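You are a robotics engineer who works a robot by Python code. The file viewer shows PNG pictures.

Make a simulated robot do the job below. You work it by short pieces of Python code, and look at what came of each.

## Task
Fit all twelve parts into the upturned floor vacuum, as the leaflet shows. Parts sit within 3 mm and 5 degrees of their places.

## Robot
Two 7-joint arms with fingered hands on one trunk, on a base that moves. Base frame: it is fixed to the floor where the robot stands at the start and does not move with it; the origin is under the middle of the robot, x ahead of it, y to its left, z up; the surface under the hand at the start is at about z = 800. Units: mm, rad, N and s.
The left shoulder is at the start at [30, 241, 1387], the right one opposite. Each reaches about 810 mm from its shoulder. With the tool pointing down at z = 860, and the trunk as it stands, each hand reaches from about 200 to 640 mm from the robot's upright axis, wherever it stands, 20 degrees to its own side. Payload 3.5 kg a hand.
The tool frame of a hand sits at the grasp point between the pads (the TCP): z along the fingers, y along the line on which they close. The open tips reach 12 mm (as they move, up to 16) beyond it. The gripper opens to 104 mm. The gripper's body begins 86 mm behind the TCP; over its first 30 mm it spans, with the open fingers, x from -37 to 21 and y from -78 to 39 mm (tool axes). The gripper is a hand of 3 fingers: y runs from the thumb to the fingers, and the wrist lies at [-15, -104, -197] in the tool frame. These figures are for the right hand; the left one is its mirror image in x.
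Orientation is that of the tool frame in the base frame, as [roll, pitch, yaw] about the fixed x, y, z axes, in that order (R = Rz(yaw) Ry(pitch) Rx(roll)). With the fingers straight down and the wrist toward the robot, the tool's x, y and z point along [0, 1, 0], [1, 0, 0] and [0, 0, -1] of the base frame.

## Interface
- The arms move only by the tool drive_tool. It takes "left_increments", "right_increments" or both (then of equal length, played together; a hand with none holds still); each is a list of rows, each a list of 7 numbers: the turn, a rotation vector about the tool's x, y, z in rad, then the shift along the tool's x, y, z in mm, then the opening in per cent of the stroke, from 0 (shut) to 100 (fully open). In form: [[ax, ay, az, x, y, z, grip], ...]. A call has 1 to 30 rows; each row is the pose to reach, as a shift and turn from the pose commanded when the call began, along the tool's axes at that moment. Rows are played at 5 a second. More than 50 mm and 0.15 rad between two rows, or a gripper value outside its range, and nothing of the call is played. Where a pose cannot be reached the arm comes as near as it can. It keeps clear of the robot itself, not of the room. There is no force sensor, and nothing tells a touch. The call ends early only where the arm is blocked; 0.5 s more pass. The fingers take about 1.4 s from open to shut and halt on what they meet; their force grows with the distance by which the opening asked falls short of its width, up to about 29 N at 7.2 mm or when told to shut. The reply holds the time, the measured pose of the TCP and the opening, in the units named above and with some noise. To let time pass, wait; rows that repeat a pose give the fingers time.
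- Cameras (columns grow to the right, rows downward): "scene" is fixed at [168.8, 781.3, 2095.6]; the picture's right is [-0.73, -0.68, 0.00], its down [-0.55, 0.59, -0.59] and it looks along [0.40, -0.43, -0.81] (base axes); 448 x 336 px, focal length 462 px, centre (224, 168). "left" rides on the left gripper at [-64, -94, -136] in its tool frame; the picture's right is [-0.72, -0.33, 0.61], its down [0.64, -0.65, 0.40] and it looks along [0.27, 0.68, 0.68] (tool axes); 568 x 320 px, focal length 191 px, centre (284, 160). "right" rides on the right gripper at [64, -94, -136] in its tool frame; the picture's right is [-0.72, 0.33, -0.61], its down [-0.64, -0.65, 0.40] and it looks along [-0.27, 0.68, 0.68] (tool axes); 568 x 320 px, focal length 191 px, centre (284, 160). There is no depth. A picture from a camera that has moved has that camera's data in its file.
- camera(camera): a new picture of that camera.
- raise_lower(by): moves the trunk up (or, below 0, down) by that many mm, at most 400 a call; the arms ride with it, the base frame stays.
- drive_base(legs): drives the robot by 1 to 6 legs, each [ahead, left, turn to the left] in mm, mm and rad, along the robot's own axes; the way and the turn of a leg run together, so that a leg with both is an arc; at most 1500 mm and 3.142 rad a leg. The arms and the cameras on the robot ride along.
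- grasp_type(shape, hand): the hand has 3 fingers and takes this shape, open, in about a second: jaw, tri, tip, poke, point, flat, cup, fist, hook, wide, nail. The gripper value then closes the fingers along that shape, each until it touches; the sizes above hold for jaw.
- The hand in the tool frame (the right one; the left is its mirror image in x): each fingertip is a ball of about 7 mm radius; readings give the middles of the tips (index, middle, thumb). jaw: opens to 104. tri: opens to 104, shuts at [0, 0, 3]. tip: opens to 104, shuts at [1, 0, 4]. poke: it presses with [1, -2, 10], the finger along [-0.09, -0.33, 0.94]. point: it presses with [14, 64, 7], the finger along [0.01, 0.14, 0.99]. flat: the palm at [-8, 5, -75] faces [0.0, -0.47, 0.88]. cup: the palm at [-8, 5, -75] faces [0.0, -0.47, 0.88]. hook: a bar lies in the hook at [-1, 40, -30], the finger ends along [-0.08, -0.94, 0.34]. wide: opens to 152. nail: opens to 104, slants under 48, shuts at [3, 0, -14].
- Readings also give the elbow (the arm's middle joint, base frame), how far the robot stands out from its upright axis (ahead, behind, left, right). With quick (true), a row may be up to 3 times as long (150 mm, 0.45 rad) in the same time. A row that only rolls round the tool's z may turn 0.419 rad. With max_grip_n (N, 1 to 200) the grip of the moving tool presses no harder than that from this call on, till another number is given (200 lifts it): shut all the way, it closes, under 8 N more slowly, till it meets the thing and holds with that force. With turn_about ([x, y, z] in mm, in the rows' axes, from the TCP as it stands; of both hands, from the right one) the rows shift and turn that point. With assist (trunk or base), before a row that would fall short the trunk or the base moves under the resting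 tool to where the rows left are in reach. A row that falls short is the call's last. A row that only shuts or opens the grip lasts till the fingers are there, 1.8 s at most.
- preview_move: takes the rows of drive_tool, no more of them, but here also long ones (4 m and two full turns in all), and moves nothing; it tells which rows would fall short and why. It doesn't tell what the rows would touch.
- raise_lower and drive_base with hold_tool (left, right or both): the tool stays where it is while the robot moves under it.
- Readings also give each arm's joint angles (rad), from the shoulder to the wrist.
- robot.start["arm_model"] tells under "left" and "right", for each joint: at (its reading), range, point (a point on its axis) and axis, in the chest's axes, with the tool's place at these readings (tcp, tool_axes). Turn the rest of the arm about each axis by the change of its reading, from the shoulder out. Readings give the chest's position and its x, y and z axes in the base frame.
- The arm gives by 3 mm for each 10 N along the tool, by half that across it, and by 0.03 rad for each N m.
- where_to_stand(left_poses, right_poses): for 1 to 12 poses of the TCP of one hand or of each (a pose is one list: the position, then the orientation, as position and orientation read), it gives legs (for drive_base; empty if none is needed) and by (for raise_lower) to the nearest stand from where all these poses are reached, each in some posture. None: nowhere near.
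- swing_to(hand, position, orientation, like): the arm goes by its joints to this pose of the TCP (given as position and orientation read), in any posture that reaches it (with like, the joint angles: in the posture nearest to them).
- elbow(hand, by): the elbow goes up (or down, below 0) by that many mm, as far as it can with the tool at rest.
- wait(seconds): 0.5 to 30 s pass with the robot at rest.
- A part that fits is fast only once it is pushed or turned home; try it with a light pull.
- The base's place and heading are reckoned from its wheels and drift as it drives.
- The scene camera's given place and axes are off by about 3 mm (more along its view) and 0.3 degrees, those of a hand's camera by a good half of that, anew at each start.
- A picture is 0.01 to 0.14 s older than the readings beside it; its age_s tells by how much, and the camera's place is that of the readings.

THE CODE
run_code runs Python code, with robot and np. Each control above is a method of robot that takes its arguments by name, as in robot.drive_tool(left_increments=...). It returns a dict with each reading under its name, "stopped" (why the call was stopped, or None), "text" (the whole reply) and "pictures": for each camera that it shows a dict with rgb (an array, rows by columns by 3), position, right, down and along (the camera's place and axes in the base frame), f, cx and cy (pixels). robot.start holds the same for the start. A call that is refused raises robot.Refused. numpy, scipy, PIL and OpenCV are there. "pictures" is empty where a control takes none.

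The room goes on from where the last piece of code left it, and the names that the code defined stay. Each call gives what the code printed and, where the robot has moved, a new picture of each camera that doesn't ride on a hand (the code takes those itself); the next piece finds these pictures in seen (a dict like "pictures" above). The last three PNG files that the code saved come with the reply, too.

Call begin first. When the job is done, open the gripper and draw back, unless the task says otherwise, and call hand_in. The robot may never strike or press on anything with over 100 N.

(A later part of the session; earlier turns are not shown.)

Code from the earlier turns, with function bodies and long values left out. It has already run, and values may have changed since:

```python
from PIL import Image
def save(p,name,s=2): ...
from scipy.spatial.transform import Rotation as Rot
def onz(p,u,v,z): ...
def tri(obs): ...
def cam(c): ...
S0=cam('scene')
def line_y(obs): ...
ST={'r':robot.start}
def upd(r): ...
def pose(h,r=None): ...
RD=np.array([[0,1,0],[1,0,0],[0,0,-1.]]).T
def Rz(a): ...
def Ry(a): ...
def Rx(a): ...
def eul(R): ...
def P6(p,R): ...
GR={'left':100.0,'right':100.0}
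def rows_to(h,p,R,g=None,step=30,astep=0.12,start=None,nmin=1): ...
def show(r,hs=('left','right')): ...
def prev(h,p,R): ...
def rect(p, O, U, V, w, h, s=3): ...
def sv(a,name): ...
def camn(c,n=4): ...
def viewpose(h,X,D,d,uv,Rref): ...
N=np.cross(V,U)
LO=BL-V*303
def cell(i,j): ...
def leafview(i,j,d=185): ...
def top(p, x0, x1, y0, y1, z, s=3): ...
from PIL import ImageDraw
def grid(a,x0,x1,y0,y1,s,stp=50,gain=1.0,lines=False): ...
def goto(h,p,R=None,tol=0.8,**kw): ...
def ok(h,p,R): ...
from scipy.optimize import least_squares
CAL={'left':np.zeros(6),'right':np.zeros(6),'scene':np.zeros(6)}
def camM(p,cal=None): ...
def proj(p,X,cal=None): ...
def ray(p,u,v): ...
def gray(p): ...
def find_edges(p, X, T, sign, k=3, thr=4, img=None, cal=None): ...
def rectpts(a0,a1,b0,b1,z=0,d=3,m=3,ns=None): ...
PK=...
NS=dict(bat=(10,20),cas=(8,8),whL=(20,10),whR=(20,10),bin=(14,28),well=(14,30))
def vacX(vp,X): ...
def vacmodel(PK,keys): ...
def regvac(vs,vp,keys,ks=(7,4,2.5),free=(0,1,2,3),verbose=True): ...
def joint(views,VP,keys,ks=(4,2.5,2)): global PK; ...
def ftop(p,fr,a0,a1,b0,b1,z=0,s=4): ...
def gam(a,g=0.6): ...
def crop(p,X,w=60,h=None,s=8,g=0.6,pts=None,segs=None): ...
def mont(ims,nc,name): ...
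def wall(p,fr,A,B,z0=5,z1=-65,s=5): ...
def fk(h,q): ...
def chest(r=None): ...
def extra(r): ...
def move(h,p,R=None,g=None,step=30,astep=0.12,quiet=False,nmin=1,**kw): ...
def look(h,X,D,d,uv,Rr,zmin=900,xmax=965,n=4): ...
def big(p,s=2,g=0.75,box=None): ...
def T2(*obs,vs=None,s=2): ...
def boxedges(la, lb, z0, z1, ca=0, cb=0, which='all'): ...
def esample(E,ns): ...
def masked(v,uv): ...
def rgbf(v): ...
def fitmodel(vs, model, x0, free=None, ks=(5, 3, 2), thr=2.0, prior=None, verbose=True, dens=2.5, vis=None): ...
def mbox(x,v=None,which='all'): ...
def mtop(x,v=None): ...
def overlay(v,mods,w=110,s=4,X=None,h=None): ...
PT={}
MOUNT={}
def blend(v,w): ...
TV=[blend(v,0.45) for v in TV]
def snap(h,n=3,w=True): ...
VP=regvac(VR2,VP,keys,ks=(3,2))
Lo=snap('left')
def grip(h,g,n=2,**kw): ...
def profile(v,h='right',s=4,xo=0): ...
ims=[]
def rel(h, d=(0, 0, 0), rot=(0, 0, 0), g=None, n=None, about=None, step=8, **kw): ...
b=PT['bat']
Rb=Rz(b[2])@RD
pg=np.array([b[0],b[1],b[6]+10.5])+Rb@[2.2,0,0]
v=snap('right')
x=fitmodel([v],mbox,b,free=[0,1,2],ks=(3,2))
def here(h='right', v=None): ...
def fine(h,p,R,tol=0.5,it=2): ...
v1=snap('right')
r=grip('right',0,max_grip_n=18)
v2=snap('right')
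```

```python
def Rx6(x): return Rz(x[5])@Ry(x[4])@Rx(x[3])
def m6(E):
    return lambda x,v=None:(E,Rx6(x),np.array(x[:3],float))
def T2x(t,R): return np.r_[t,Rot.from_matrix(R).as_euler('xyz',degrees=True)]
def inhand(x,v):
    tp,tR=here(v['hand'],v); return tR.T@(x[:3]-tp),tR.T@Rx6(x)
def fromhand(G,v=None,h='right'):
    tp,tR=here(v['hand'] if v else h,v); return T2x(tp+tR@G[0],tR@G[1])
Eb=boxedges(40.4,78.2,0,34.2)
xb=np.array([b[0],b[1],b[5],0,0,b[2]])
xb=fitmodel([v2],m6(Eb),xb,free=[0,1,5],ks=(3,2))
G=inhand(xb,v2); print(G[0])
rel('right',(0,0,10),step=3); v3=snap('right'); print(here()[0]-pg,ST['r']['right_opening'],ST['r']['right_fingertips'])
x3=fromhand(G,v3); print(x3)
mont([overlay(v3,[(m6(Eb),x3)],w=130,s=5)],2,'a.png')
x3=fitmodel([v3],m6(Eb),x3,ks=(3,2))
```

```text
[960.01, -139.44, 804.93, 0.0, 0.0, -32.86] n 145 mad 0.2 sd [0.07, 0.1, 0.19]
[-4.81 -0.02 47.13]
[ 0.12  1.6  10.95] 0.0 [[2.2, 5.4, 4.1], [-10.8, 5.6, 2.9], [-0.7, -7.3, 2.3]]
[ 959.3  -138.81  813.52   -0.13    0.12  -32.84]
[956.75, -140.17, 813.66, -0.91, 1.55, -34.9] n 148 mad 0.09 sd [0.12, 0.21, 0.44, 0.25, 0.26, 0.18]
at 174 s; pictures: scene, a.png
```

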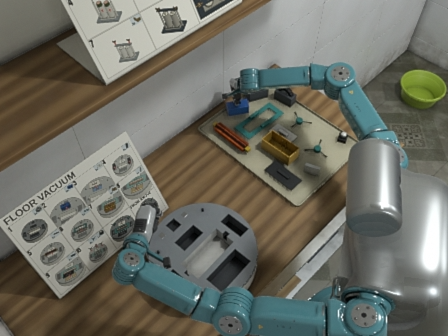

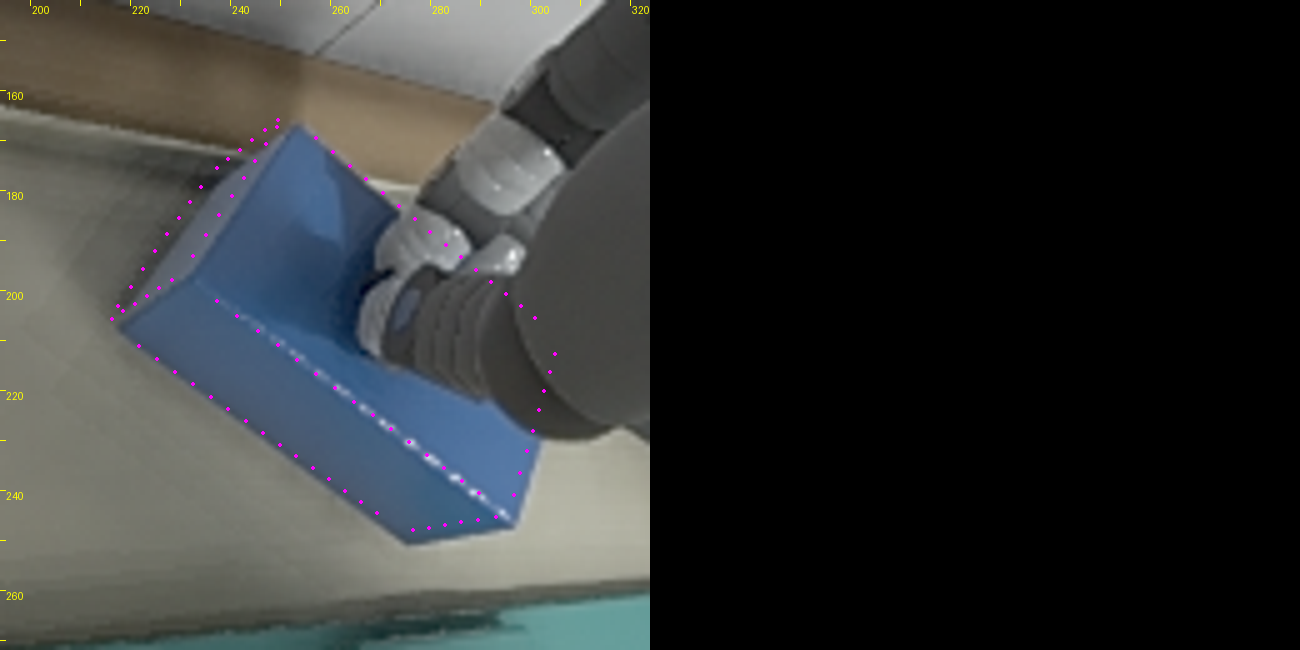

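```python
print(inhand(x3,v3)[0])
for i in range(2):
    upd(robot.wait(seconds=3)); v4=snap('right'); x4=fitmodel([v4],m6(Eb),x3,ks=(3,2)); print(inhand(x4,v4)[0],ST['r']['right_opening'],ST['r']['right_fingertips'])
vl=snap('left')
mont([crop(v4,x4[:3]+[0,0,35],w=100,s=6),crop(vl,x4[:3]+[0,0,35],w=50,s=12)],2,'a.png')
```

```text
[-7.34 -1.41 46.98]
[955.41, -137.05, 815.95, -2.13, 3.79, -41.11] n 48 mad 0.61 sd [0.5, 1.04, 1.25, 1.46, 0.93, 1.13]
[-5.31 -4.26 44.66] 0.0 [[5.9, -4.3, 0.9], [-10.7, 3.6, 2.6], [-3.4, 1.7, -0.8]]
[954.35, -149.09, 809.89, -17.66, 0.31, -43.73] n 45 mad 0.33 sd [0.82, 1.22, 1.1, 2.83, 0.89, 1.38]
[-15.97   1.43  50.73] 0.0 [[5.9, -4.3, 0.9], [-10.7, 3.6, 2.6], [-3.4, 1.7, -0.8]]
at 181 s; pictures: scene, a.png
```

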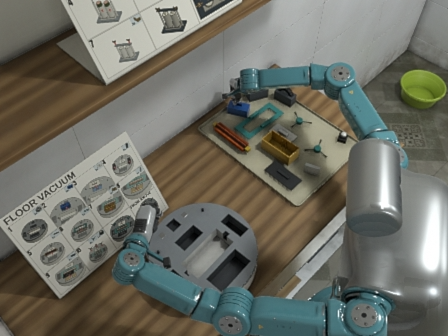

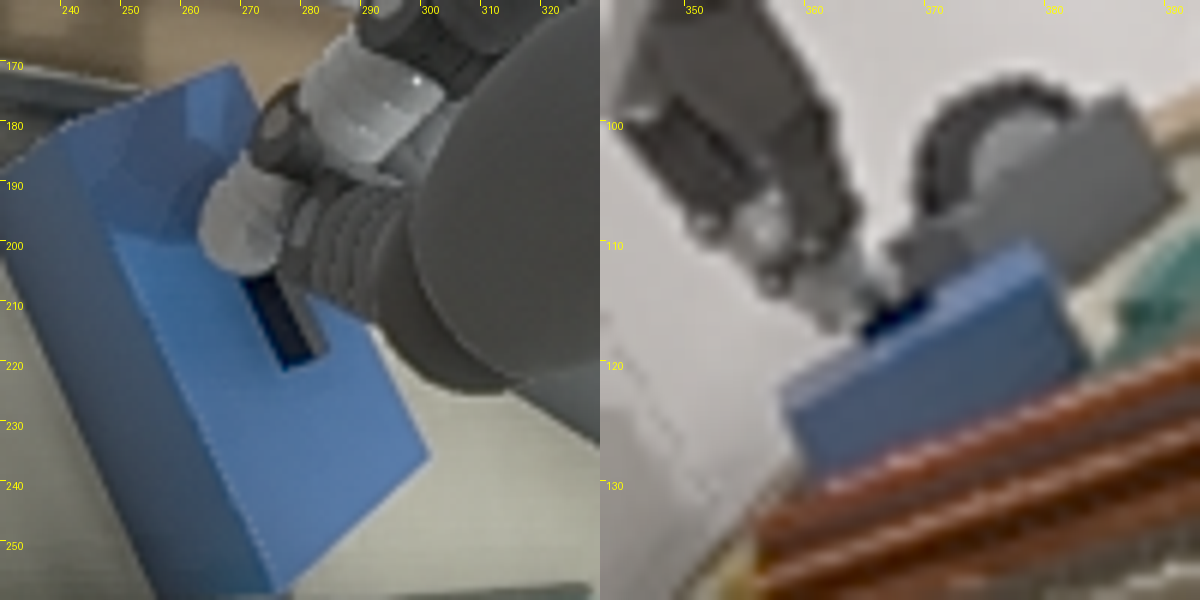

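```python
rel('right',(0,0,40),step=10); grip('right',20)
BV=[snap('right')]
for X,D,d,uv,Rr in [((950,-140,820),(0.55,0.1,-1),255,(150,130),Rz(-20)@RD),((940,-140,820),(0.45,-0.5,-1),250,(150,140),Rz(-45)@RD)]:
    v=look('right',X,D,d,uv,Rr,zmin=900)
    if v: BV.append(v)
mont([big(v,2,box=(0,0,330,320)) for v in BV],2,'a.png')
```

```text
view [ 888.   -257.12  905.54] [-178.    2.   70.] elb [548.4, -367.3, 1052.9]
view [ 839.89 -180.8   924.98] [171.  13.  35.] elb [620.2, -279.7, 1107.0]
at 188 s; pictures: scene, a.png
```

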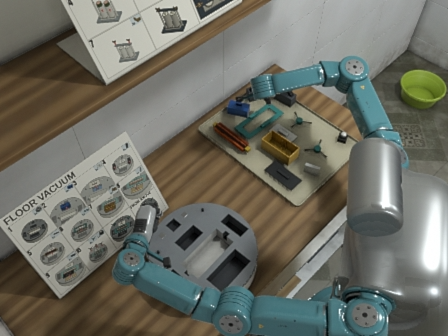

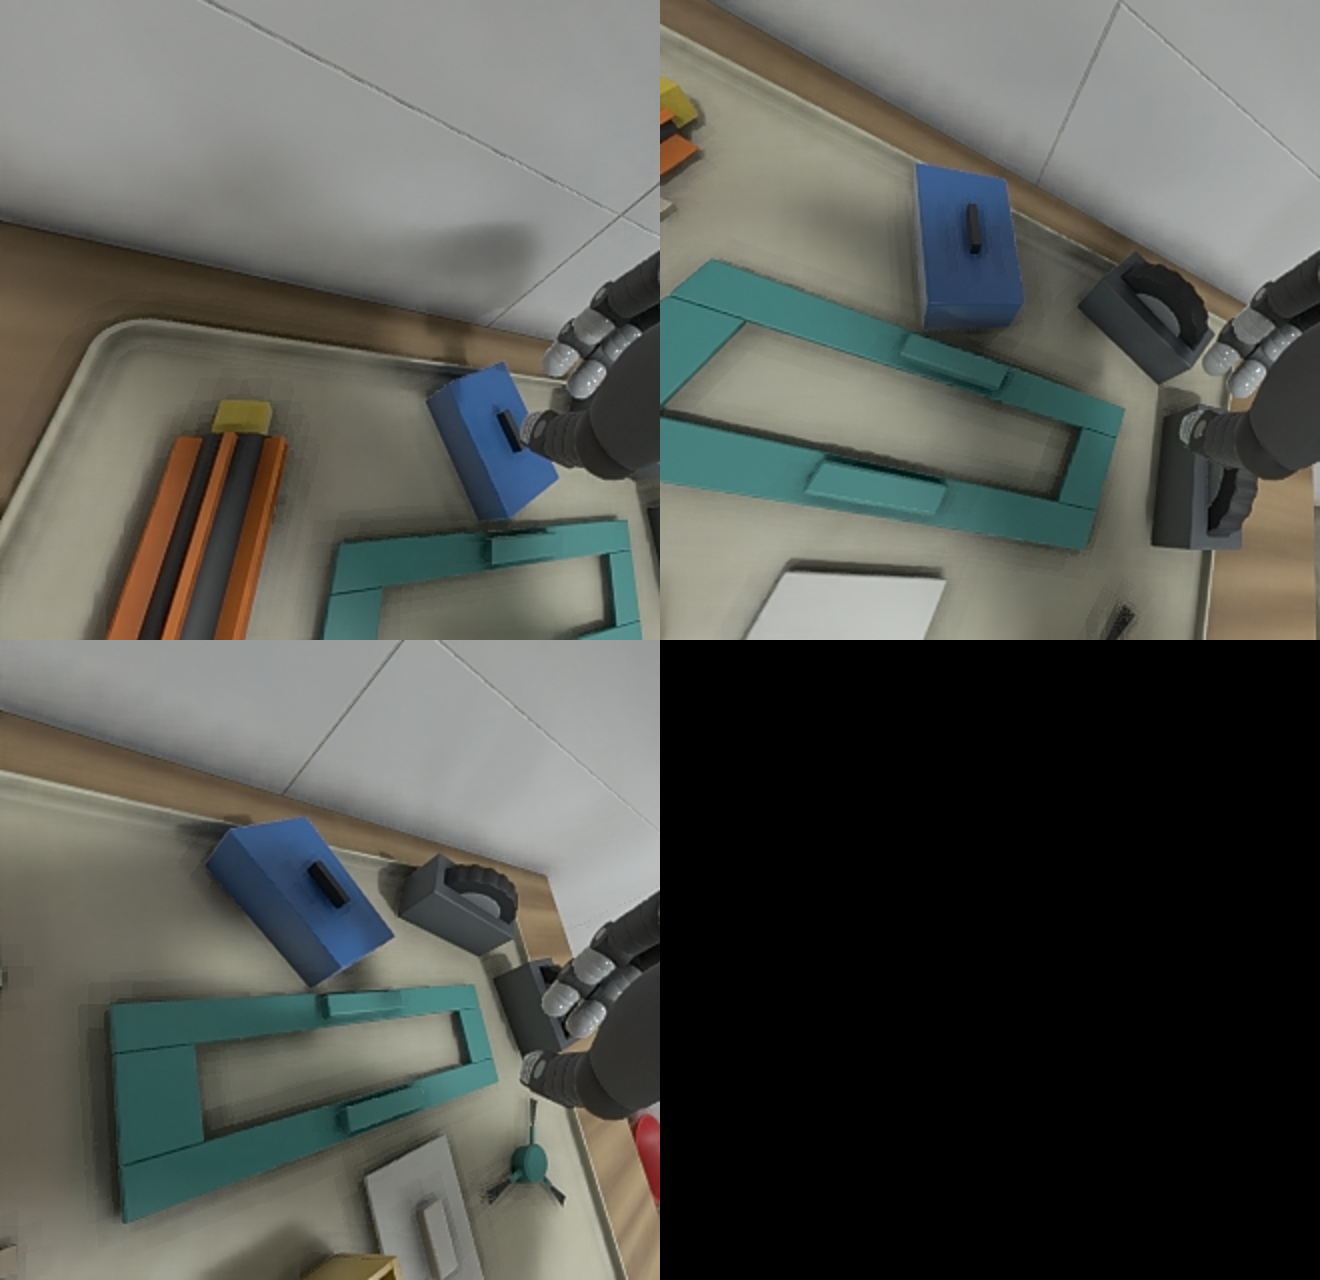

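```python
T2((1,257,165),(2,233,189),vs=BV);T2((1,343,178),(2,305,178),vs=BV);T2((1,363,304),(2,394,297),vs=BV);T2((1,267,303),(2,335,337),vs=BV)
b=fitmodel(BV,mbox,[955,-147,-66,40.5,78.2,804.9,839.2],free=[0,1,2],ks=(8,5,3,2))
b=fitmodel(BV,mbox,b,ks=(2,1.5))
tb=fitmodel(BV,lambda x,v:mbox(x,v,'nobot'),[b[0],b[1],b[2],4.5,24,b[6],848],free=[0,1,3,4,6],ks=(1.5,1.2),dens=1.5)
mont([overlay(v,[(mbox,b)],w=110,s=4) for v in BV]+[overlay(v,[(mbox,tb)],w=40,s=11) for v in BV],3,'a.png')
Rb=Rz(b[2])@RD
if ok('right',(b[0],b[1],890),Rb):
    move('right',(b[0],b[1],900),Rb)
    p0=here()[0]
    cum=np.zeros(3)
    for d in [(0,0,-12),(0,0,-12),(0,0,2),(0,0,2),(0,0,12),(1,0,0),(1,0,0),(0,1,0),(0,1,0),(-2,-2,0)]:
        rel('right',d,step=4); cum+=d; a=here()[0]-p0-cum; upd(robot.wait(seconds=1)); print(d,a,here()[0]-p0-cum)
```

```text
[ 981.46 -108.63  839.09] 1.1
[ 998.84 -142.46  839.47] 0.1
[ 929.78 -178.01  837.27] 0.2
[ 911.06 -141.    834.64] 2.1
[956.27, -142.77, -63.89, 40.5, 78.2, 804.9, 839.2] n 359 mad 0.38 sd [0.09, 0.06, 0.14]
[956.62, -143.3, -63.96, 39.47, 79.3, 802.63, 838.01] n 371 mad 0.24 sd [0.12, 0.09, 0.15, 0.12, 0.16, 0.31, 0.22]
[955.97, -143.03, -63.96, 3.66, 23.4, 838.01, 849.19] n 154 mad 0.17 sd [0.16, 0.08, 0.12, 0.28, 0.2]
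right at [ 953.7 -141.3  900.3] err [-2.92  2.    0.3 ] ang [ 0.   0.1 -0.1] open 20.4 elb [660.1, -202.4, 1094.6] q [2.17, 0.81, -1.91, 1.06, 1.18, -1.7, 1.74]
(0, 0, -12) [ 1.11 -0.62 -1.51] [ 0.96 -0.7  -1.37]
(0, 0, -12) [ 2.1  -1.34 -0.89] [ 1.97 -1.55 -1.03]
(0, 0, 2) [ 0.55 -0.29 -1.45] [ 0.67 -0.23 -1.11]
(0, 0, 2) [ 1.47 -0.75 -1.09] [ 1.36 -1.02 -1.32]
(0, 0, 12) [-0.29  0.25 -0.31] [-0.15  0.06 -0.51]
(1, 0, 0) [ 0.91 -1.61 -2.33] [ 0.88 -1.49 -2.32]
(1, 0, 0) [-0.24 -0.58 -2.19] [-0.24 -0.64 -2.23]
(0, 1, 0) [ 0.28 -0.1  -2.33] [ 0.22 -0.25 -2.32]
(0, 1, 0) [ 1.37 -1.35 -2.09] [ 1.27 -1.51 -2.14]
(-2, -2, 0) [-0.55 -1.76 -0.93] [-0.56 -1.89 -0.84]
at 206 s; pictures: scene, a.png
```

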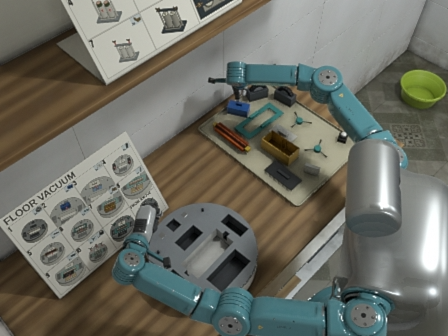

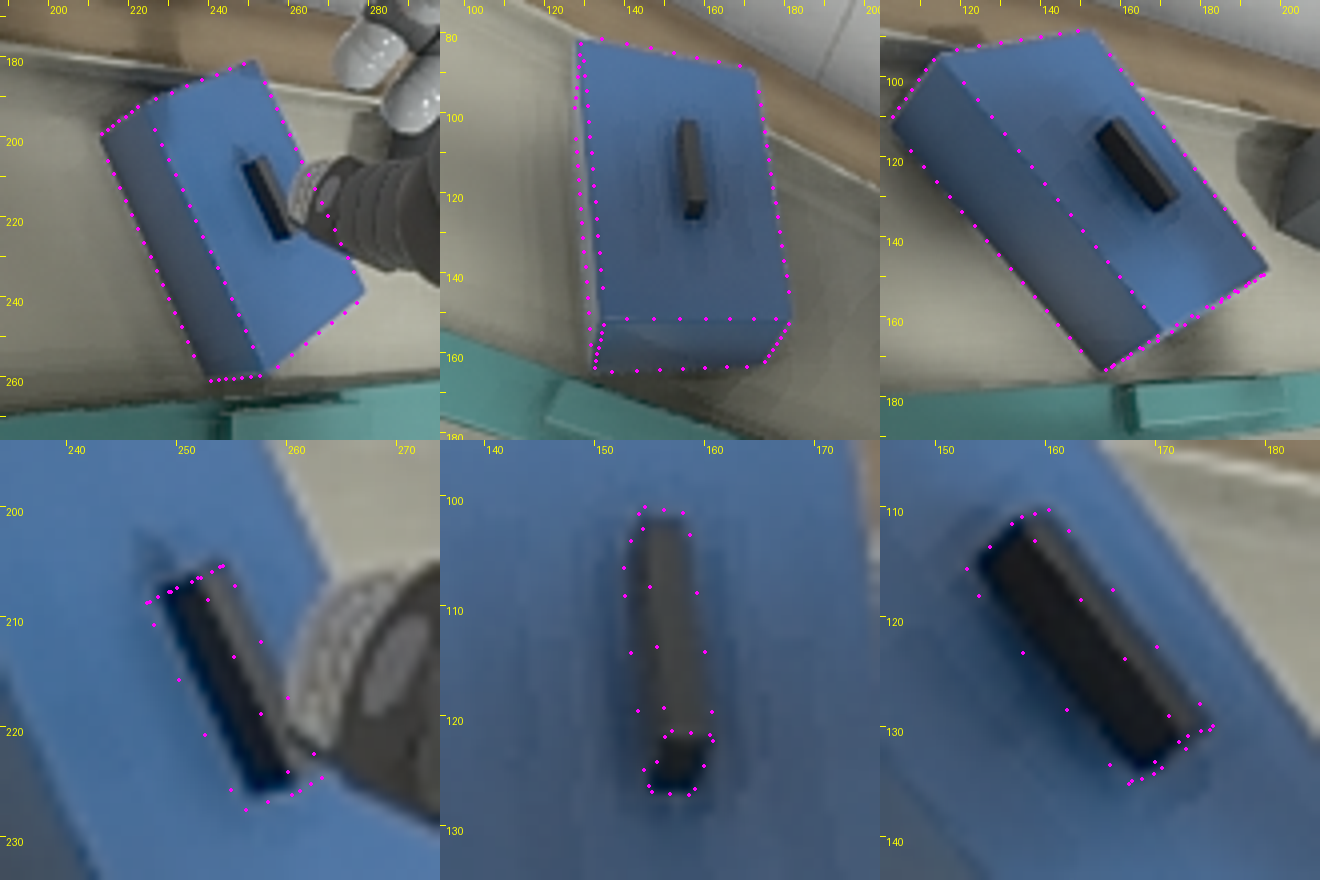

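```python
def measure_in_tool(E,x,h='right',free=(0,1,2,5),n=3,**kw):
    v=snap(h,n); x=fitmodel([v],m6(E),x,free=list(free),ks=kw.pop('ks',(3,2)),**kw); G=inhand(x,v); return x,G,v
xb=np.array([b[0],b[1],804.6,0,0,b[2]])
grip('right',15)
for it in range(2):
    xb,G,v=measure_in_tool(Eb,xb,free=(0,1,5))
    tp,tR=here('right',v); Rb=Rz(xb[5])@RD
    tgt=xb[:3]+[0,0,34.2+10.5+(12 if it==0 else 6)]+Rb@[2.3,0,0]
    rel('right',tgt-tp,np.degrees(Rot.from_matrix(Rb@tR.T).as_rotvec()),step=5)
xb,G,v=measure_in_tool(Eb,xb,free=(0,1,5)); print(G[0])
tp,tR=here('right',v)
rel('right',tR@[G[0][0]+2.3,G[0][1],0]+[0,0,-(G[0][2]-44.7)-2.0],step=3)
xb,G,v1=measure_in_tool(Eb,xb,free=(0,1,5)); print(G[0],ST['r']['right_fingertips'])
x_,G_,v1=measure_in_tool(Eb,xb); print(G_[0])
mont([overlay(v1,[(m6(Eb),xb)],w=130,s=5)],2,'a.png')
```

```text
[955.14, -143.34, 804.6, 0.0, 0.0, -63.62] n 155 mad 0.32 sd [0.14, 0.1, 0.26]
[955.25, -142.7, 804.6, 0.0, 0.0, -63.34] n 139 mad 0.32 sd [0.18, 0.12, 0.21]
[955.92, -142.66, 804.6, 0.0, 0.0, -63.65] n 136 mad 0.14 sd [0.1, 0.08, 0.21]
[-1.32 -0.29 50.26]
[955.94, -142.94, 804.6, 0.0, 0.0, -63.71] n 139 mad 0.14 sd [0.09, 0.08, 0.19]
[-2.48 -0.38 46.88] [[5.9, 13.0, 4.1], [-11.4, 15.0, 3.7], [0.1, -14.3, 2.7]]
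[955.69, -141.32, 806.63, 0.0, 0.0, -63.42] n 139 mad 0.16 sd [0.09, 0.24, 0.45, 0.19]
[-2.03 -2.47 45.54]
at 213 s; pictures: scene, a.png
```

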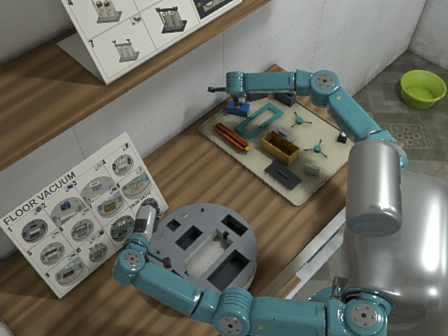

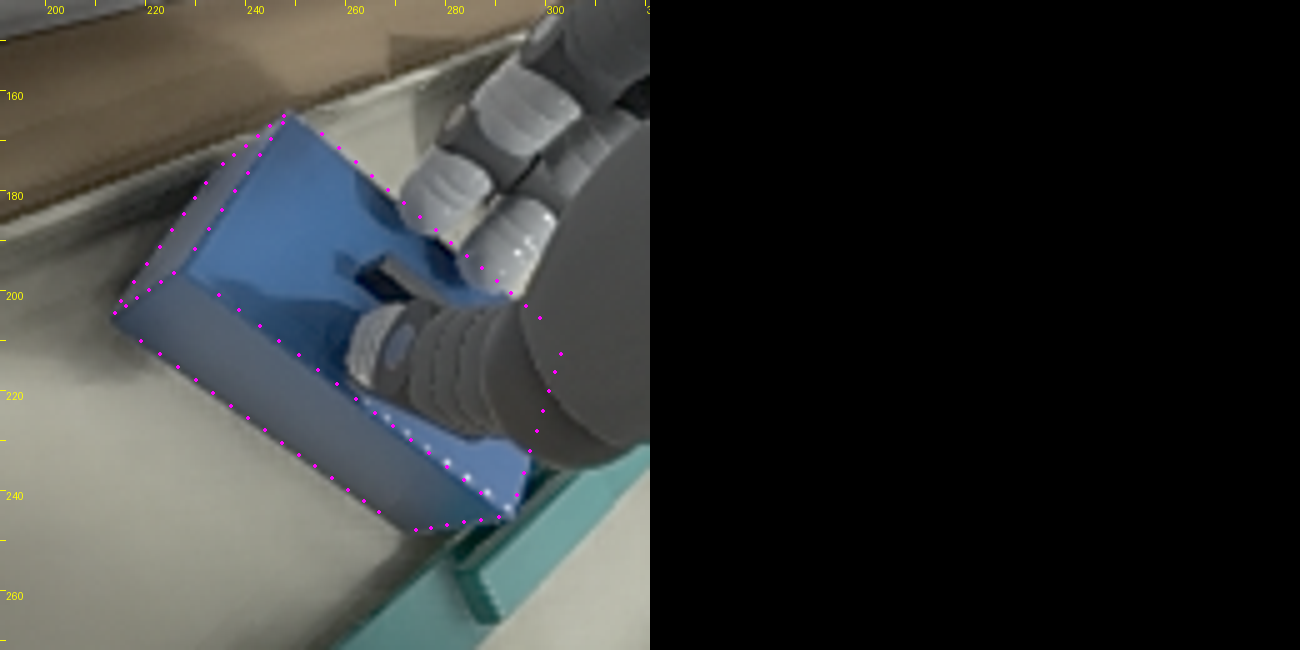

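```python
rel('right',(0,0,2.5))
r=grip('right',1.0,max_grip_n=14); print(r['right_opening'],r['right_fingertips'])
xb,G,v=measure_in_tool(Eb,xb,free=(0,1,5)); print(G[0])
rel('right',(0,0,5.5),step=2)
for i in range(3):
    v=snap('right'); x=fitmodel([v],m6(Eb),fromhand(G,v),ks=(3,2)); G2=inhand(x,v); print(G2[0],ST['r']['right_opening'],ST['r']['right_fingertips'])
    upd(robot.wait(seconds=2))
mont([overlay(v,[(m6(Eb),x)],w=130,s=5)],2,'a.png')
```

```text
0.3 [[5.7, 5.5, 3.5], [-10.7, 6.4, 3.9], [0.1, -8.0, 2.7]]
[956.54, -142.33, 804.6, 0.0, 0.0, -63.42] n 139 mad 0.19 sd [0.09, 0.08, 0.19]
[-1.88 -0.77 46.69]
[955.05, -140.95, 810.09, -0.45, 1.17, -63.41] n 137 mad 0.16 sd [0.14, 0.27, 0.55, 0.34, 0.26, 0.23]
[-1.75 -2.27 45.53] 0.3 [[5.7, 5.5, 3.5], [-10.7, 6.4, 3.9], [0.1, -8.0, 2.7]]
[955.11, -140.85, 810.11, -0.42, 1.16, -63.38] n 137 mad 0.15 sd [0.14, 0.27, 0.54, 0.33, 0.26, 0.23]
[-1.75 -2.27 45.52] 0.3 [[5.7, 5.5, 3.5], [-10.7, 6.4, 3.9], [0.1, -8.0, 2.7]]
[955.13, -140.76, 810.1, -0.42, 1.16, -63.38] n 137 mad 0.14 sd [0.13, 0.26, 0.53, 0.32, 0.25, 0.22]
[-1.72 -2.29 45.47] 0.3 [[5.7, 5.5, 3.5], [-10.7, 6.4, 3.9], [0.1, -8.0, 2.7]]
at 224 s; pictures: scene, a.png
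```

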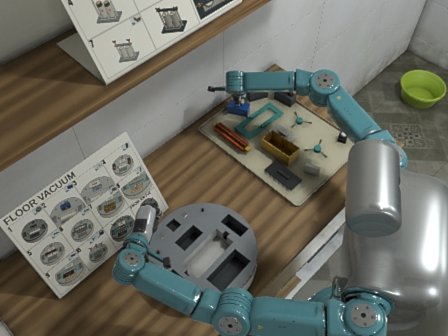

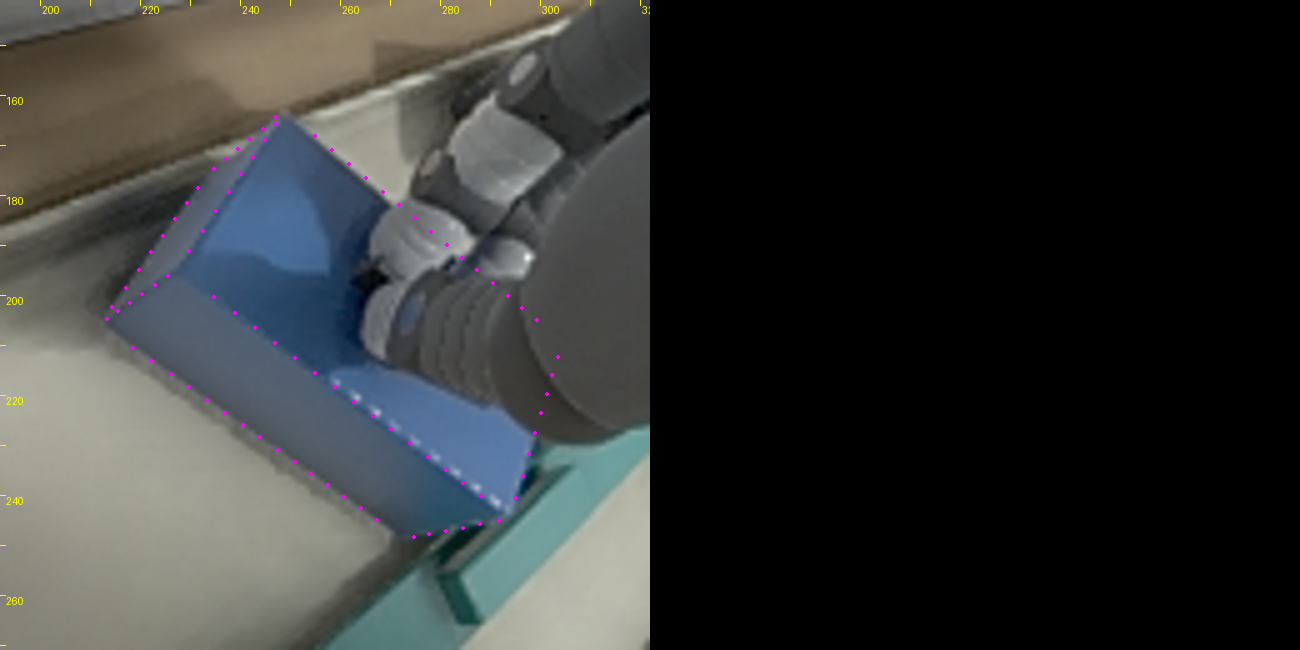

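```python
def chk(E,G,h='right',free=None,**kw):
    v=snap(h); x=fitmodel([v],m6(E),fromhand(G,v),ks=(3,2),verbose=False,free=free,**kw); G2=inhand(x,v)
    print('in hand',G2[0],'d',G2[0]-G[0],'rot',np.degrees(Rot.from_matrix(G2[1]@G[1].T).as_rotvec()),ST['r'][h+'_opening'],ST['r'][h+'_fingertips']); return G2,x,v
G=G2
rel('right',(0,0,14),step=4); G2,x,v=chk(Eb,G)
assert np.linalg.norm(G2[0]-G[0])<1.5
rel('right',(-10,0,40),step=8); G2,x,v=chk(Eb,G)
assert np.linalg.norm(G2[0]-G[0])<1.5
def toolfor(G,t,R):
    tR=R@G[1].T; return np.asarray(t,float)-tR@G[0],tR
def vpose(a,b_,z,yaw=0): return vacX(VP,[a,b_,z]),Rz(VP[3]+yaw)
p,R=toolfor(G,*vpose(56,0,20))
print(p,np.degrees(eul(R)))
pm=np.array([820,60,p[2]]); Rm=Rz(-25)@RD
if ok('right',pm,Rm):
    move('right',pm,Rm,step=15,astep=0.06); G2,x,v=chk(Eb,G)
```

```text
in hand [-1.96 -2.65 46.25] d [-0.25 -0.36  0.78] rot [ 0.95  0.15 -0.6 ] 0.5 [[5.7, 5.5, 3.5], [-10.7, 6.4, 3.9], [-0.2, -7.9, 1.9]]
in hand [-1.94 -2.06 46.07] d [-0.22  0.24  0.61] rot [ 0.19  0.17 -0.58] 0.5 [[5.7, 5.5, 3.5], [-10.7, 6.4, 3.9], [-0.7, -8.1, 1.6]]
[697.66 289.31 937.96] [178.53  -0.17  92.79]
right at [822.5  58.4 939.6] err [ 2.5  -1.6   1.64] ang [-0.1  0.1 -0. ] open 0.5 elb [655.6, -182.6, 1128.8] q [2.29, 0.73, -1.81, 1.75, 1.26, -1.74, 1.82]
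in hand [-2.11 -2.09 47.68] d [-0.4   0.2   2.21] rot [ 1.69  0.43 -0.7 ] 0.5 [[5.7, 5.5, 3.5], [-10.7, 6.4, 3.9], [-0.9, -7.9, 1.8]]
at 233 s; pictures: scene
```

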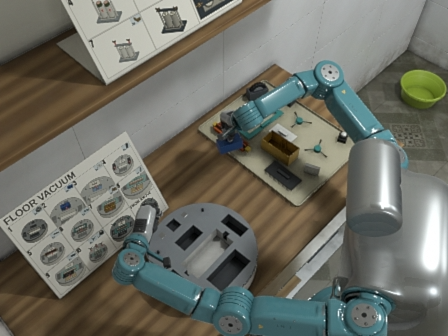

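```python
vl=snap('left',w=False)
x2=fitmodel([v,vl],m6(Eb),x,ks=(3,2)); print(inhand(x2,v)[0])
mont([overlay(v,[(m6(Eb),fromhand(G,v))],w=130,s=5),overlay(vl,[(m6(Eb),x2)],w=65,s=10)],2,'a.png')
```

```text
[819.19, 57.6, 893.2, 0.48, 3.07, -24.28] n 316 mad 0.23 sd [0.12, 0.14, 0.16, 0.25, 0.24, 0.23]
[-1.77 -2.55 46.51]
at 233 s; pictures: a.png
```

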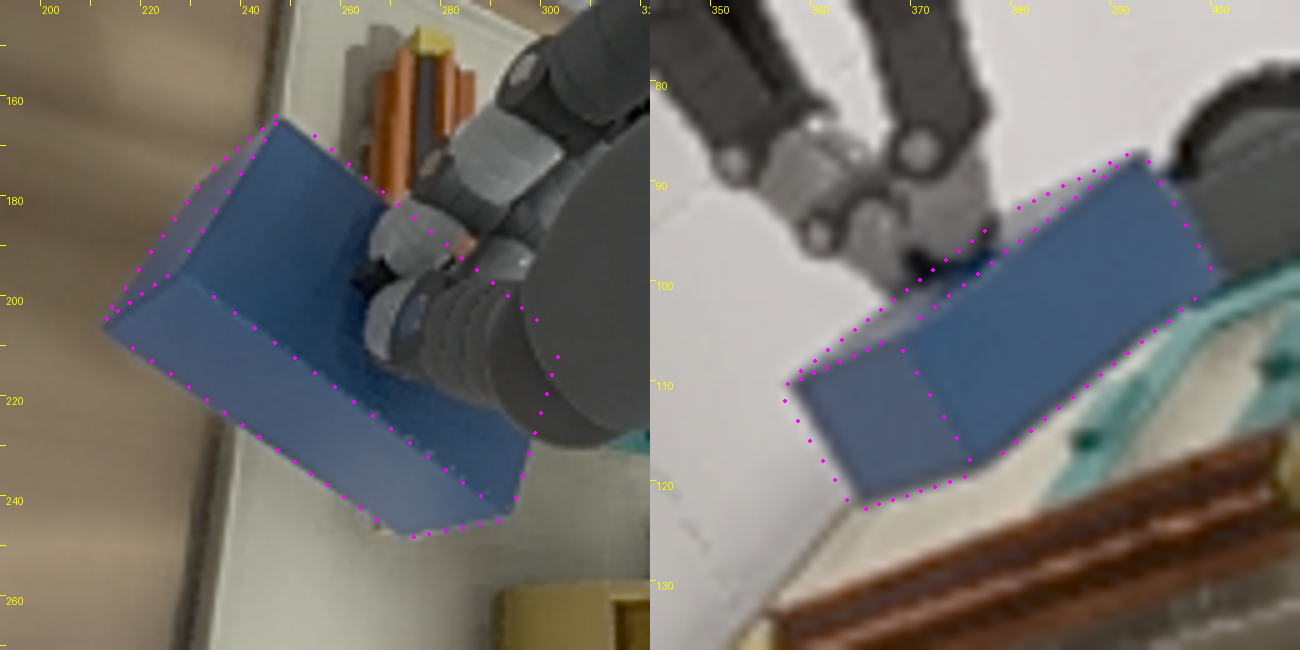

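```python
PK['nL']=[-26.3,-9.4,76,88.6];PK['nR']=[-26.3,-9.4,-88.6,-76];NS['nL']=(6,4);NS['nR']=(6,4)
VKEYS=['bat','cas','whL','whR','bin','well']
EXTRA=[]   # extra static (X,T,sign) in vac frame
def regcam(v,keys=None,ks=(3,2,1.5),verbose=True,thr=5):
    X,T,sg=vacmodel(PK,keys or VKEYS)
    for a,b_,c in EXTRA: X=np.vstack([X,a]);T=np.vstack([T,b_]);sg=np.r_[sg,c]
    W=vacX(VP,X);T=T@Rz(VP[3]).T
    cal0=CAL[v['hand']]; d=np.zeros(6)
    if 'raw' in v: v=v['raw']
    for k in ks:
        e,n,g=find_edges(v,W,T,sg,k=k,thr=thr,cal=cal0+d); g&=~masked(v,e)
        f=lambda d:np.r_[((proj(v,W[g],cal0+d)-e[g])*n[g]).sum(1),d/np.array([.7,.7,.7,1.3,1.3,1.3])*0.45]
        s=least_squares(f,d,loss='cauchy',f_scale=0.3 if k<3 else 0.6); d=s.x
    o,C=camM(v,cal0+d); q=dict(v); q['raw']=v
    C0=C@Rot.from_rotvec(cal0[3:]/1000).as_matrix().T; q['position']=o-C0@cal0[:3]; q['right'],q['down'],q['along']=C0.T
    q['regpts']=W[g]
    if verbose: print(' reg',v['hand'],d,'n',g.sum(),'inl',(np.abs(s.fun[:-6])<0.4).sum(),'mad',np.median(np.abs(s.fun[:-6])).round(2))
    return q
def invac(x):
    R=Rz(VP[3]); return T2x(R.T@(x[:3]-VP[:3]),R.T@Rx6(x))
def both(E,G,ks=(3,2,1.5),vis=None,**kw):
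    vr=regcam(snap('right')); vl=regcam(snap('left',w=False))
    x=fitmodel([vr,vl],m6(E),fromhand(G,vr),ks=ks,vis=vis,**kw); G2=inhand(x,vr)
    print('in vac',invac(x),'in hand',G2[0],ST['r']['right_opening'],ST['r']['right_fingertips'])
    return x,G2,vr,vl
def pocketpts(k): return vacX(VP,rectpts(*PK[k],d=4,m=0)[0])
def showboth(E,x,vr,vl,k=None,w=130,s=5,name='a.png'):
    mods=[(m6(E),x)]
    mont([overlay(v,mods,w=w,s=s) for v in (vr,vl)],2,name)
G=inhand(x2,v)
p,R=toolfor(G,*vpose(56,0,16))
move('right',p+[30,-80,6],R,step=18,astep=0.06,quiet=True)
move('right',p,R,step=15,astep=0.06)
x,G,vr,vl=both(Eb,G)
showboth(Eb,x,vr,vl)
mont([big(vr,2),big(vl,2)],1,'b.png')
```

```text
right at [695.8 289.9 934.8] err [-0.88 -0.04 -0.21] ang [ 0.1  0.2 -0.1] open 0.8 elb [630.2, -2.5, 1140.9] q [2.24, 0.12, -1.71, 1.56, 1.27, -1.67, 1.82]
 reg right [ 1.34 -0.28  0.56  0.22  0.22 -0.04] n 7 inl 6 mad 0.23
 reg left [-0.18 -2.6  -0.1  -0.07 -0.02 -0.68] n 30 inl 15 mad 0.4
[693.3, 287.72, 891.39, -0.57, 0.99, 2.48] n 281 mad 0.31 sd [0.09, 0.13, 0.18, 0.22, 0.17, 0.11]
in vac [52.7   0.19 18.95 -0.57  0.99 -0.12] in hand [-1.62 -5.55 43.27] 0.8 [[5.7, 5.5, 3.5], [-10.7, 6.4, 3.9], [0.0, -8.2, 1.5]]
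at 238 s; pictures: scene, a.png, b.png
```

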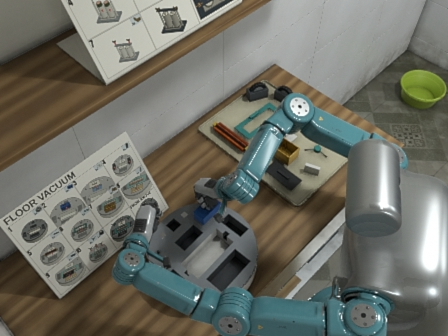

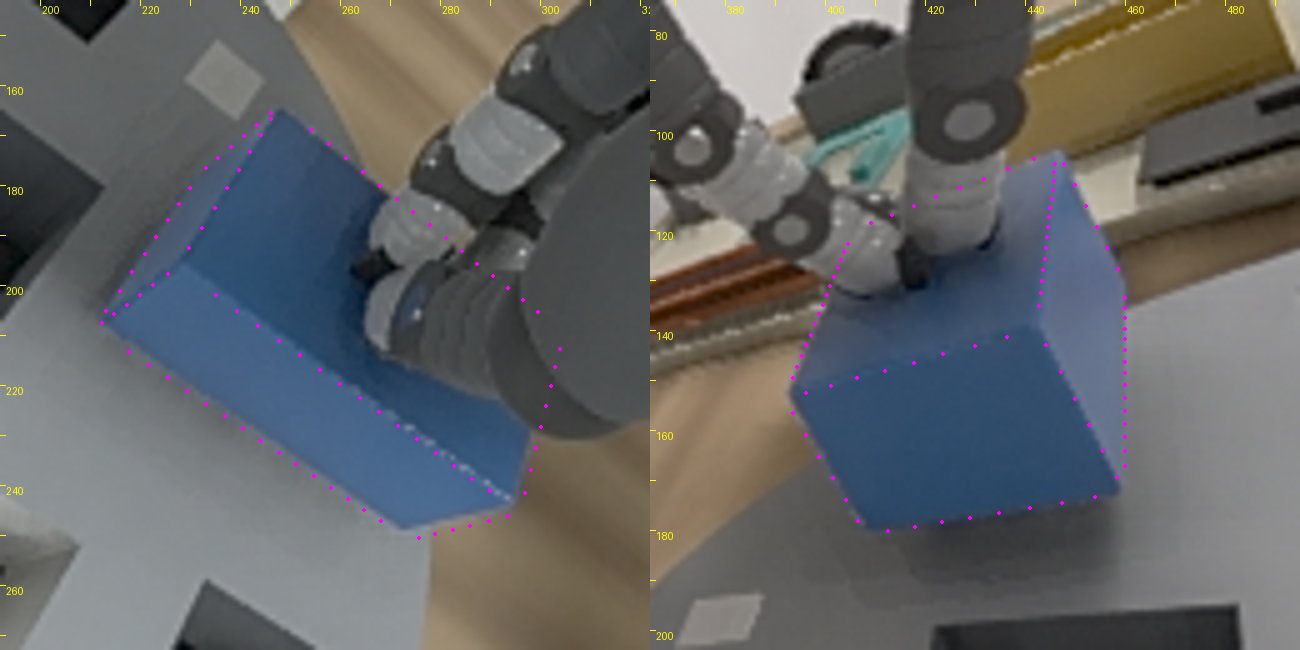

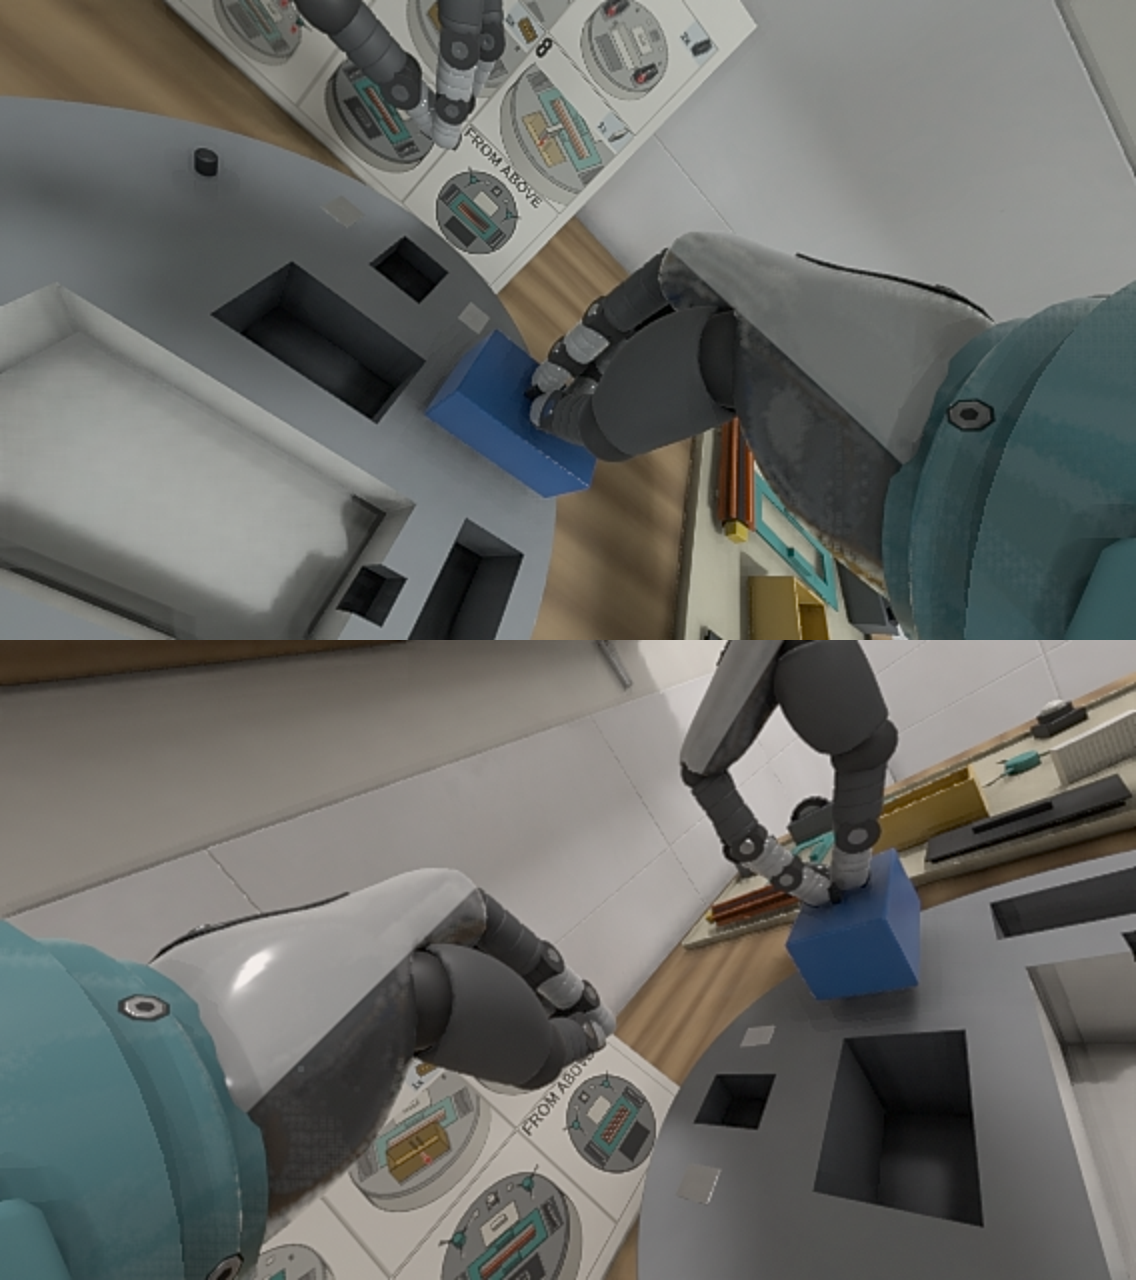

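```python
vr0=vr['raw'];vl0=vl['raw']
c=[onz(vr0,u/2,w/2,872.5) for u,w in [(211,315),(292,262),(425,361),(375,422)]]; print(np.array(c),np.mean(c,0))
c2=[onz(vl0,u/2,(w-640)/2,872.5) for u,w in [(846,1039),(965,1030),(983,1226),(814,1191)]]; print(np.array(c2),np.mean(c2,0))
d=c[1]+c[0]-c[2]-c[3]; yaw=np.degrees(np.arctan2(-d[0],d[1])); print(yaw)
VPold=VP.copy()
vp=np.r_[np.mean(c,0)-Rz(yaw)@[56,0,0],yaw]
VPn=regvac([vr0,vl0],vp,['bat','cas','whR'],ks=(7,4,2.5,2))
print('left at 133s:',regvac([Lo],VPn,['bat','cas','whR'],ks=(7,4,2.5,2),free=(0,1,3)))
print('shift',VPn-VPold)
S1=cam('scene')
mont([big(S0,2,box=(100,50,448,336)),big(S1,2,box=(100,50,448,336))],2,'a.png')
```

```text
[[660.28 418.62 872.5 ]
 [701.5  420.17 872.5 ]
 [704.33 341.05 872.5 ]
 [663.56 340.34 872.5 ]] [682.42 380.04 872.5 ]
[[703.86 339.56 872.5 ]
 [662.99 337.82 872.5 ]
 [660.13 417.68 872.5 ]
 [701.82 419.15 872.5 ]] [682.2  378.55 872.5 ]
2.2216815957337057
vac [626.0, 377.64, 873.72, 2.04] n 243 mad 0.13
vac [626.01, 378.04, 873.72, 2.08] n 122 mad 0.17
left at 133s: [626.01 378.04 873.72   2.08]
shift [-14.67  92.5    1.28  -0.56]
at 238 s; pictures: a.png
```

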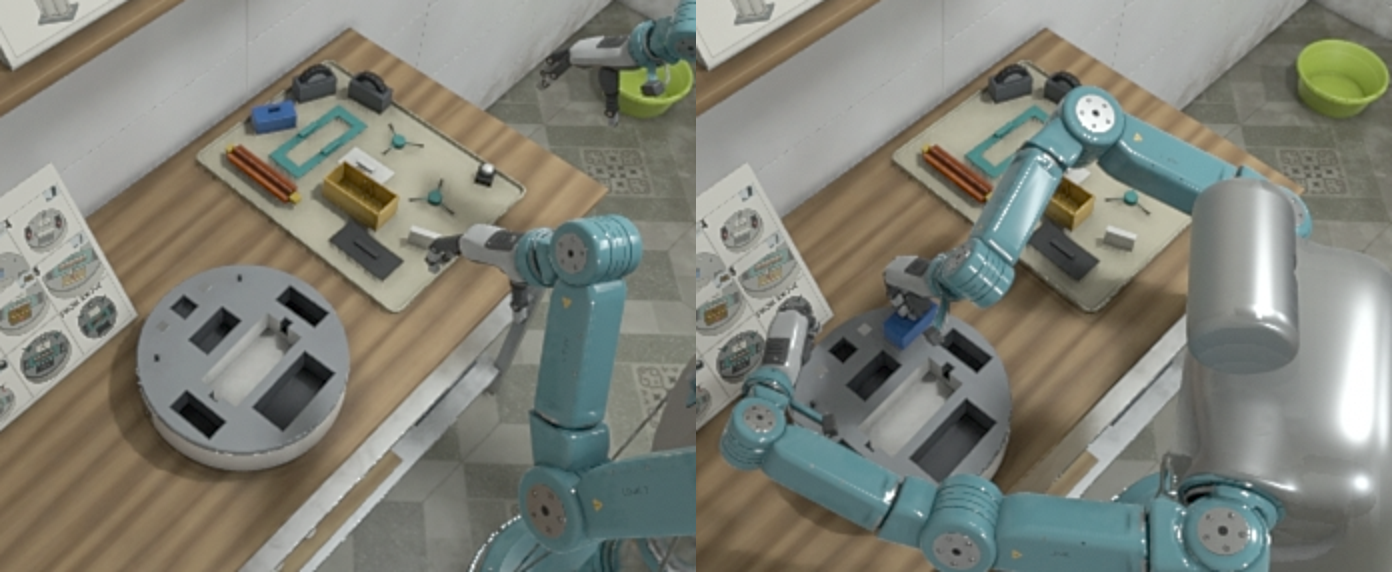

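```python
VP=VPn.copy(); VP[2]=873.0
def obspose(X,az,el,d,uv=(440,130),tilt=-30):
    D=-np.array([np.cos(np.radians(az))*np.cos(np.radians(el)),np.sin(np.radians(az))*np.cos(np.radians(el)),np.sin(np.radians(el))])
    return viewpose('left',X,D,d,uv,Rz(az-145)@Ry(tilt)@RD)
Xo=vacX(VP,[45,0,15])
for az in (110,120,130):
  for el,d in ((27,240),(33,250)):
    p,R=obspose(Xo,az,el,d)
    w=p+R@[15,-104,-197]; print(az,el,p,'wrist',w,np.linalg.norm(w-[163,315,1038]).round(),'leaf',((p+R@[0,0,12]-LO)@N).round(),prev('left',p,R)[:60])
p,R=toolfor(G,*vpose(56,0,16)); print(prev('right',p,R))
```

```text
110 27 [746.26 512.52 927.55] wrist [ 626.76  669.71 1031.77] 584.0 leaf 143.0 every row is in reach
left fingertips at the last pose, as n
110 33 [744.7  516.53 942.26] wrist [ 629.44  662.25 1066.08] 582.0 leaf 152.0 every row is in reach
left fingertips at the last pose, as n
120 27 [721.98 523.57 927.55] wrist [ 576.99  657.62 1031.77] 537.0 leaf 164.0 every row is in reach
left fingertips at the last pose, as n
120 33 [719.74 527.25 942.26] wrist [ 580.93  650.74 1066.08] 537.0 leaf 173.0 every row is in reach
left fingertips at the last pose, as n
130 27 [696.14 530.24 927.55] wrist [ 530.08  637.07 1031.77] 488.0 leaf 186.0 every row is in reach
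left fingertips at the last pose, as n
130 33 [693.3  533.47 942.26] wrist [ 535.15  630.98 1066.08] 489.0 leaf 196.0 every row is in reach
left fingertips at the last pose, as n
every row is in reach
right fingertips at the last pose, as now bent (base frame): [[689.0, 387.0, 930.0], [690.0, 370.0, 930.0], [676.0, 381.0, 931.0]]
at 238 s; pictures: scene
```

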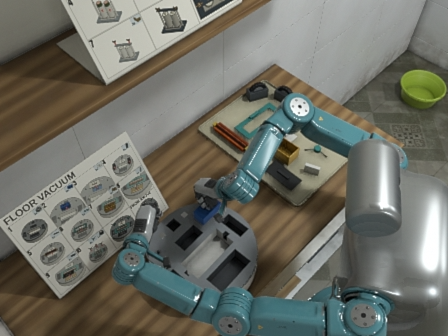

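```python
a_,b_=regcam(vr0),regcam(vl0)
x=fitmodel([a_,b_],m6(Eb),x,ks=(3,2,1.5)); G=inhand(x,a_); print(G[0],invac(x))
p,R=obspose(Xo,112,30,245); move('left',p,R)
p,R=toolfor(G,*vpose(56,0,12))
move('right',p+[0,0,4],R,step=15,astep=0.06)
x,G,vr,vl=both(Eb,G)
def showboth(E,x,vr,vl,k=None,w=130,s=5,name='a.png'):
    ims=[]
    for v in (vr,vl):
        R=Rx6(x); Q,T,N1,N2=esample(E,[max(3,int(np.linalg.norm(e[1]-e[0])/5)) for e in E]); Q=Q@R.T+x[:3]
        d=camM(v)[0]-Q; P=Q[((d*(N1@R.T)).sum(1)>0)|((d*(N2@R.T)).sum(1)>0)]
        ims.append(crop(v,x[:3],w,s=s,pts=np.vstack([P,v['regpts']]) if 'regpts' in v else P))
    mont(ims,2,name)
showboth(Eb,x,vr,vl,w=160,s=4)
```

```text
reg right [-0.06  0.31 -0.47 -0.25  0.19  0.05] n 160 inl 159 mad 0.08
 reg left [ 0.34  0.34 -0.01 -1.71  0.01 -0.47] n 148 inl 125 mad 0.1
[694.03, 288.15, 887.87, -0.44, 1.26, 2.54] n 305 mad 0.27 sd [0.09, 0.13, 0.17, 0.22, 0.16, 0.12]
[-2.05 -3.36 46.39] [ 64.8  -91.86  14.87  -0.44   1.26   0.5 ]
left at [741.6 520.9 931.6] err [ 0.98  3.63 -3.13] ang [-0.5  0.  -0.2] open 0.1 elb [390.7, 510.7, 1007.6] q [1.68, 0.3, -0.41, 0.44, 1.62, -1.45, -1.16]
right at [679.  379.2 936. ] err [-3.   -2.43  0.48] ang [-0.2 -0.3 -0.2] open 0.7 elb [581.9, 81.1, 1118.3] q [2.17, -0.22, -1.68, 1.1, 1.2, -1.67, 1.7]
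 reg right [ 0.04 -0.36 -1.39  0.15  3.07 -2.28] n 160 inl 146 mad 0.1
 reg left [ 0.45  0.02 -0.63 -0.11 -1.01 -0.29] n 170 inl 157 mad 0.11
[679.22, 378.71, 890.68, 0.33, -0.38, 2.04] n 317 mad 0.26 sd [0.09, 0.13, 0.15, 0.19, 0.17, 0.11]
in vac [53.23 -0.82 17.68  0.33 -0.38 -0.  ] in hand [-1.45 -3.79 46.11] 0.7 [[5.7, 5.5, 3.5], [-10.7, 6.4, 3.9], [0.0, -8.2, 1.5]]
at 242 s; pictures: scene, a.png
```

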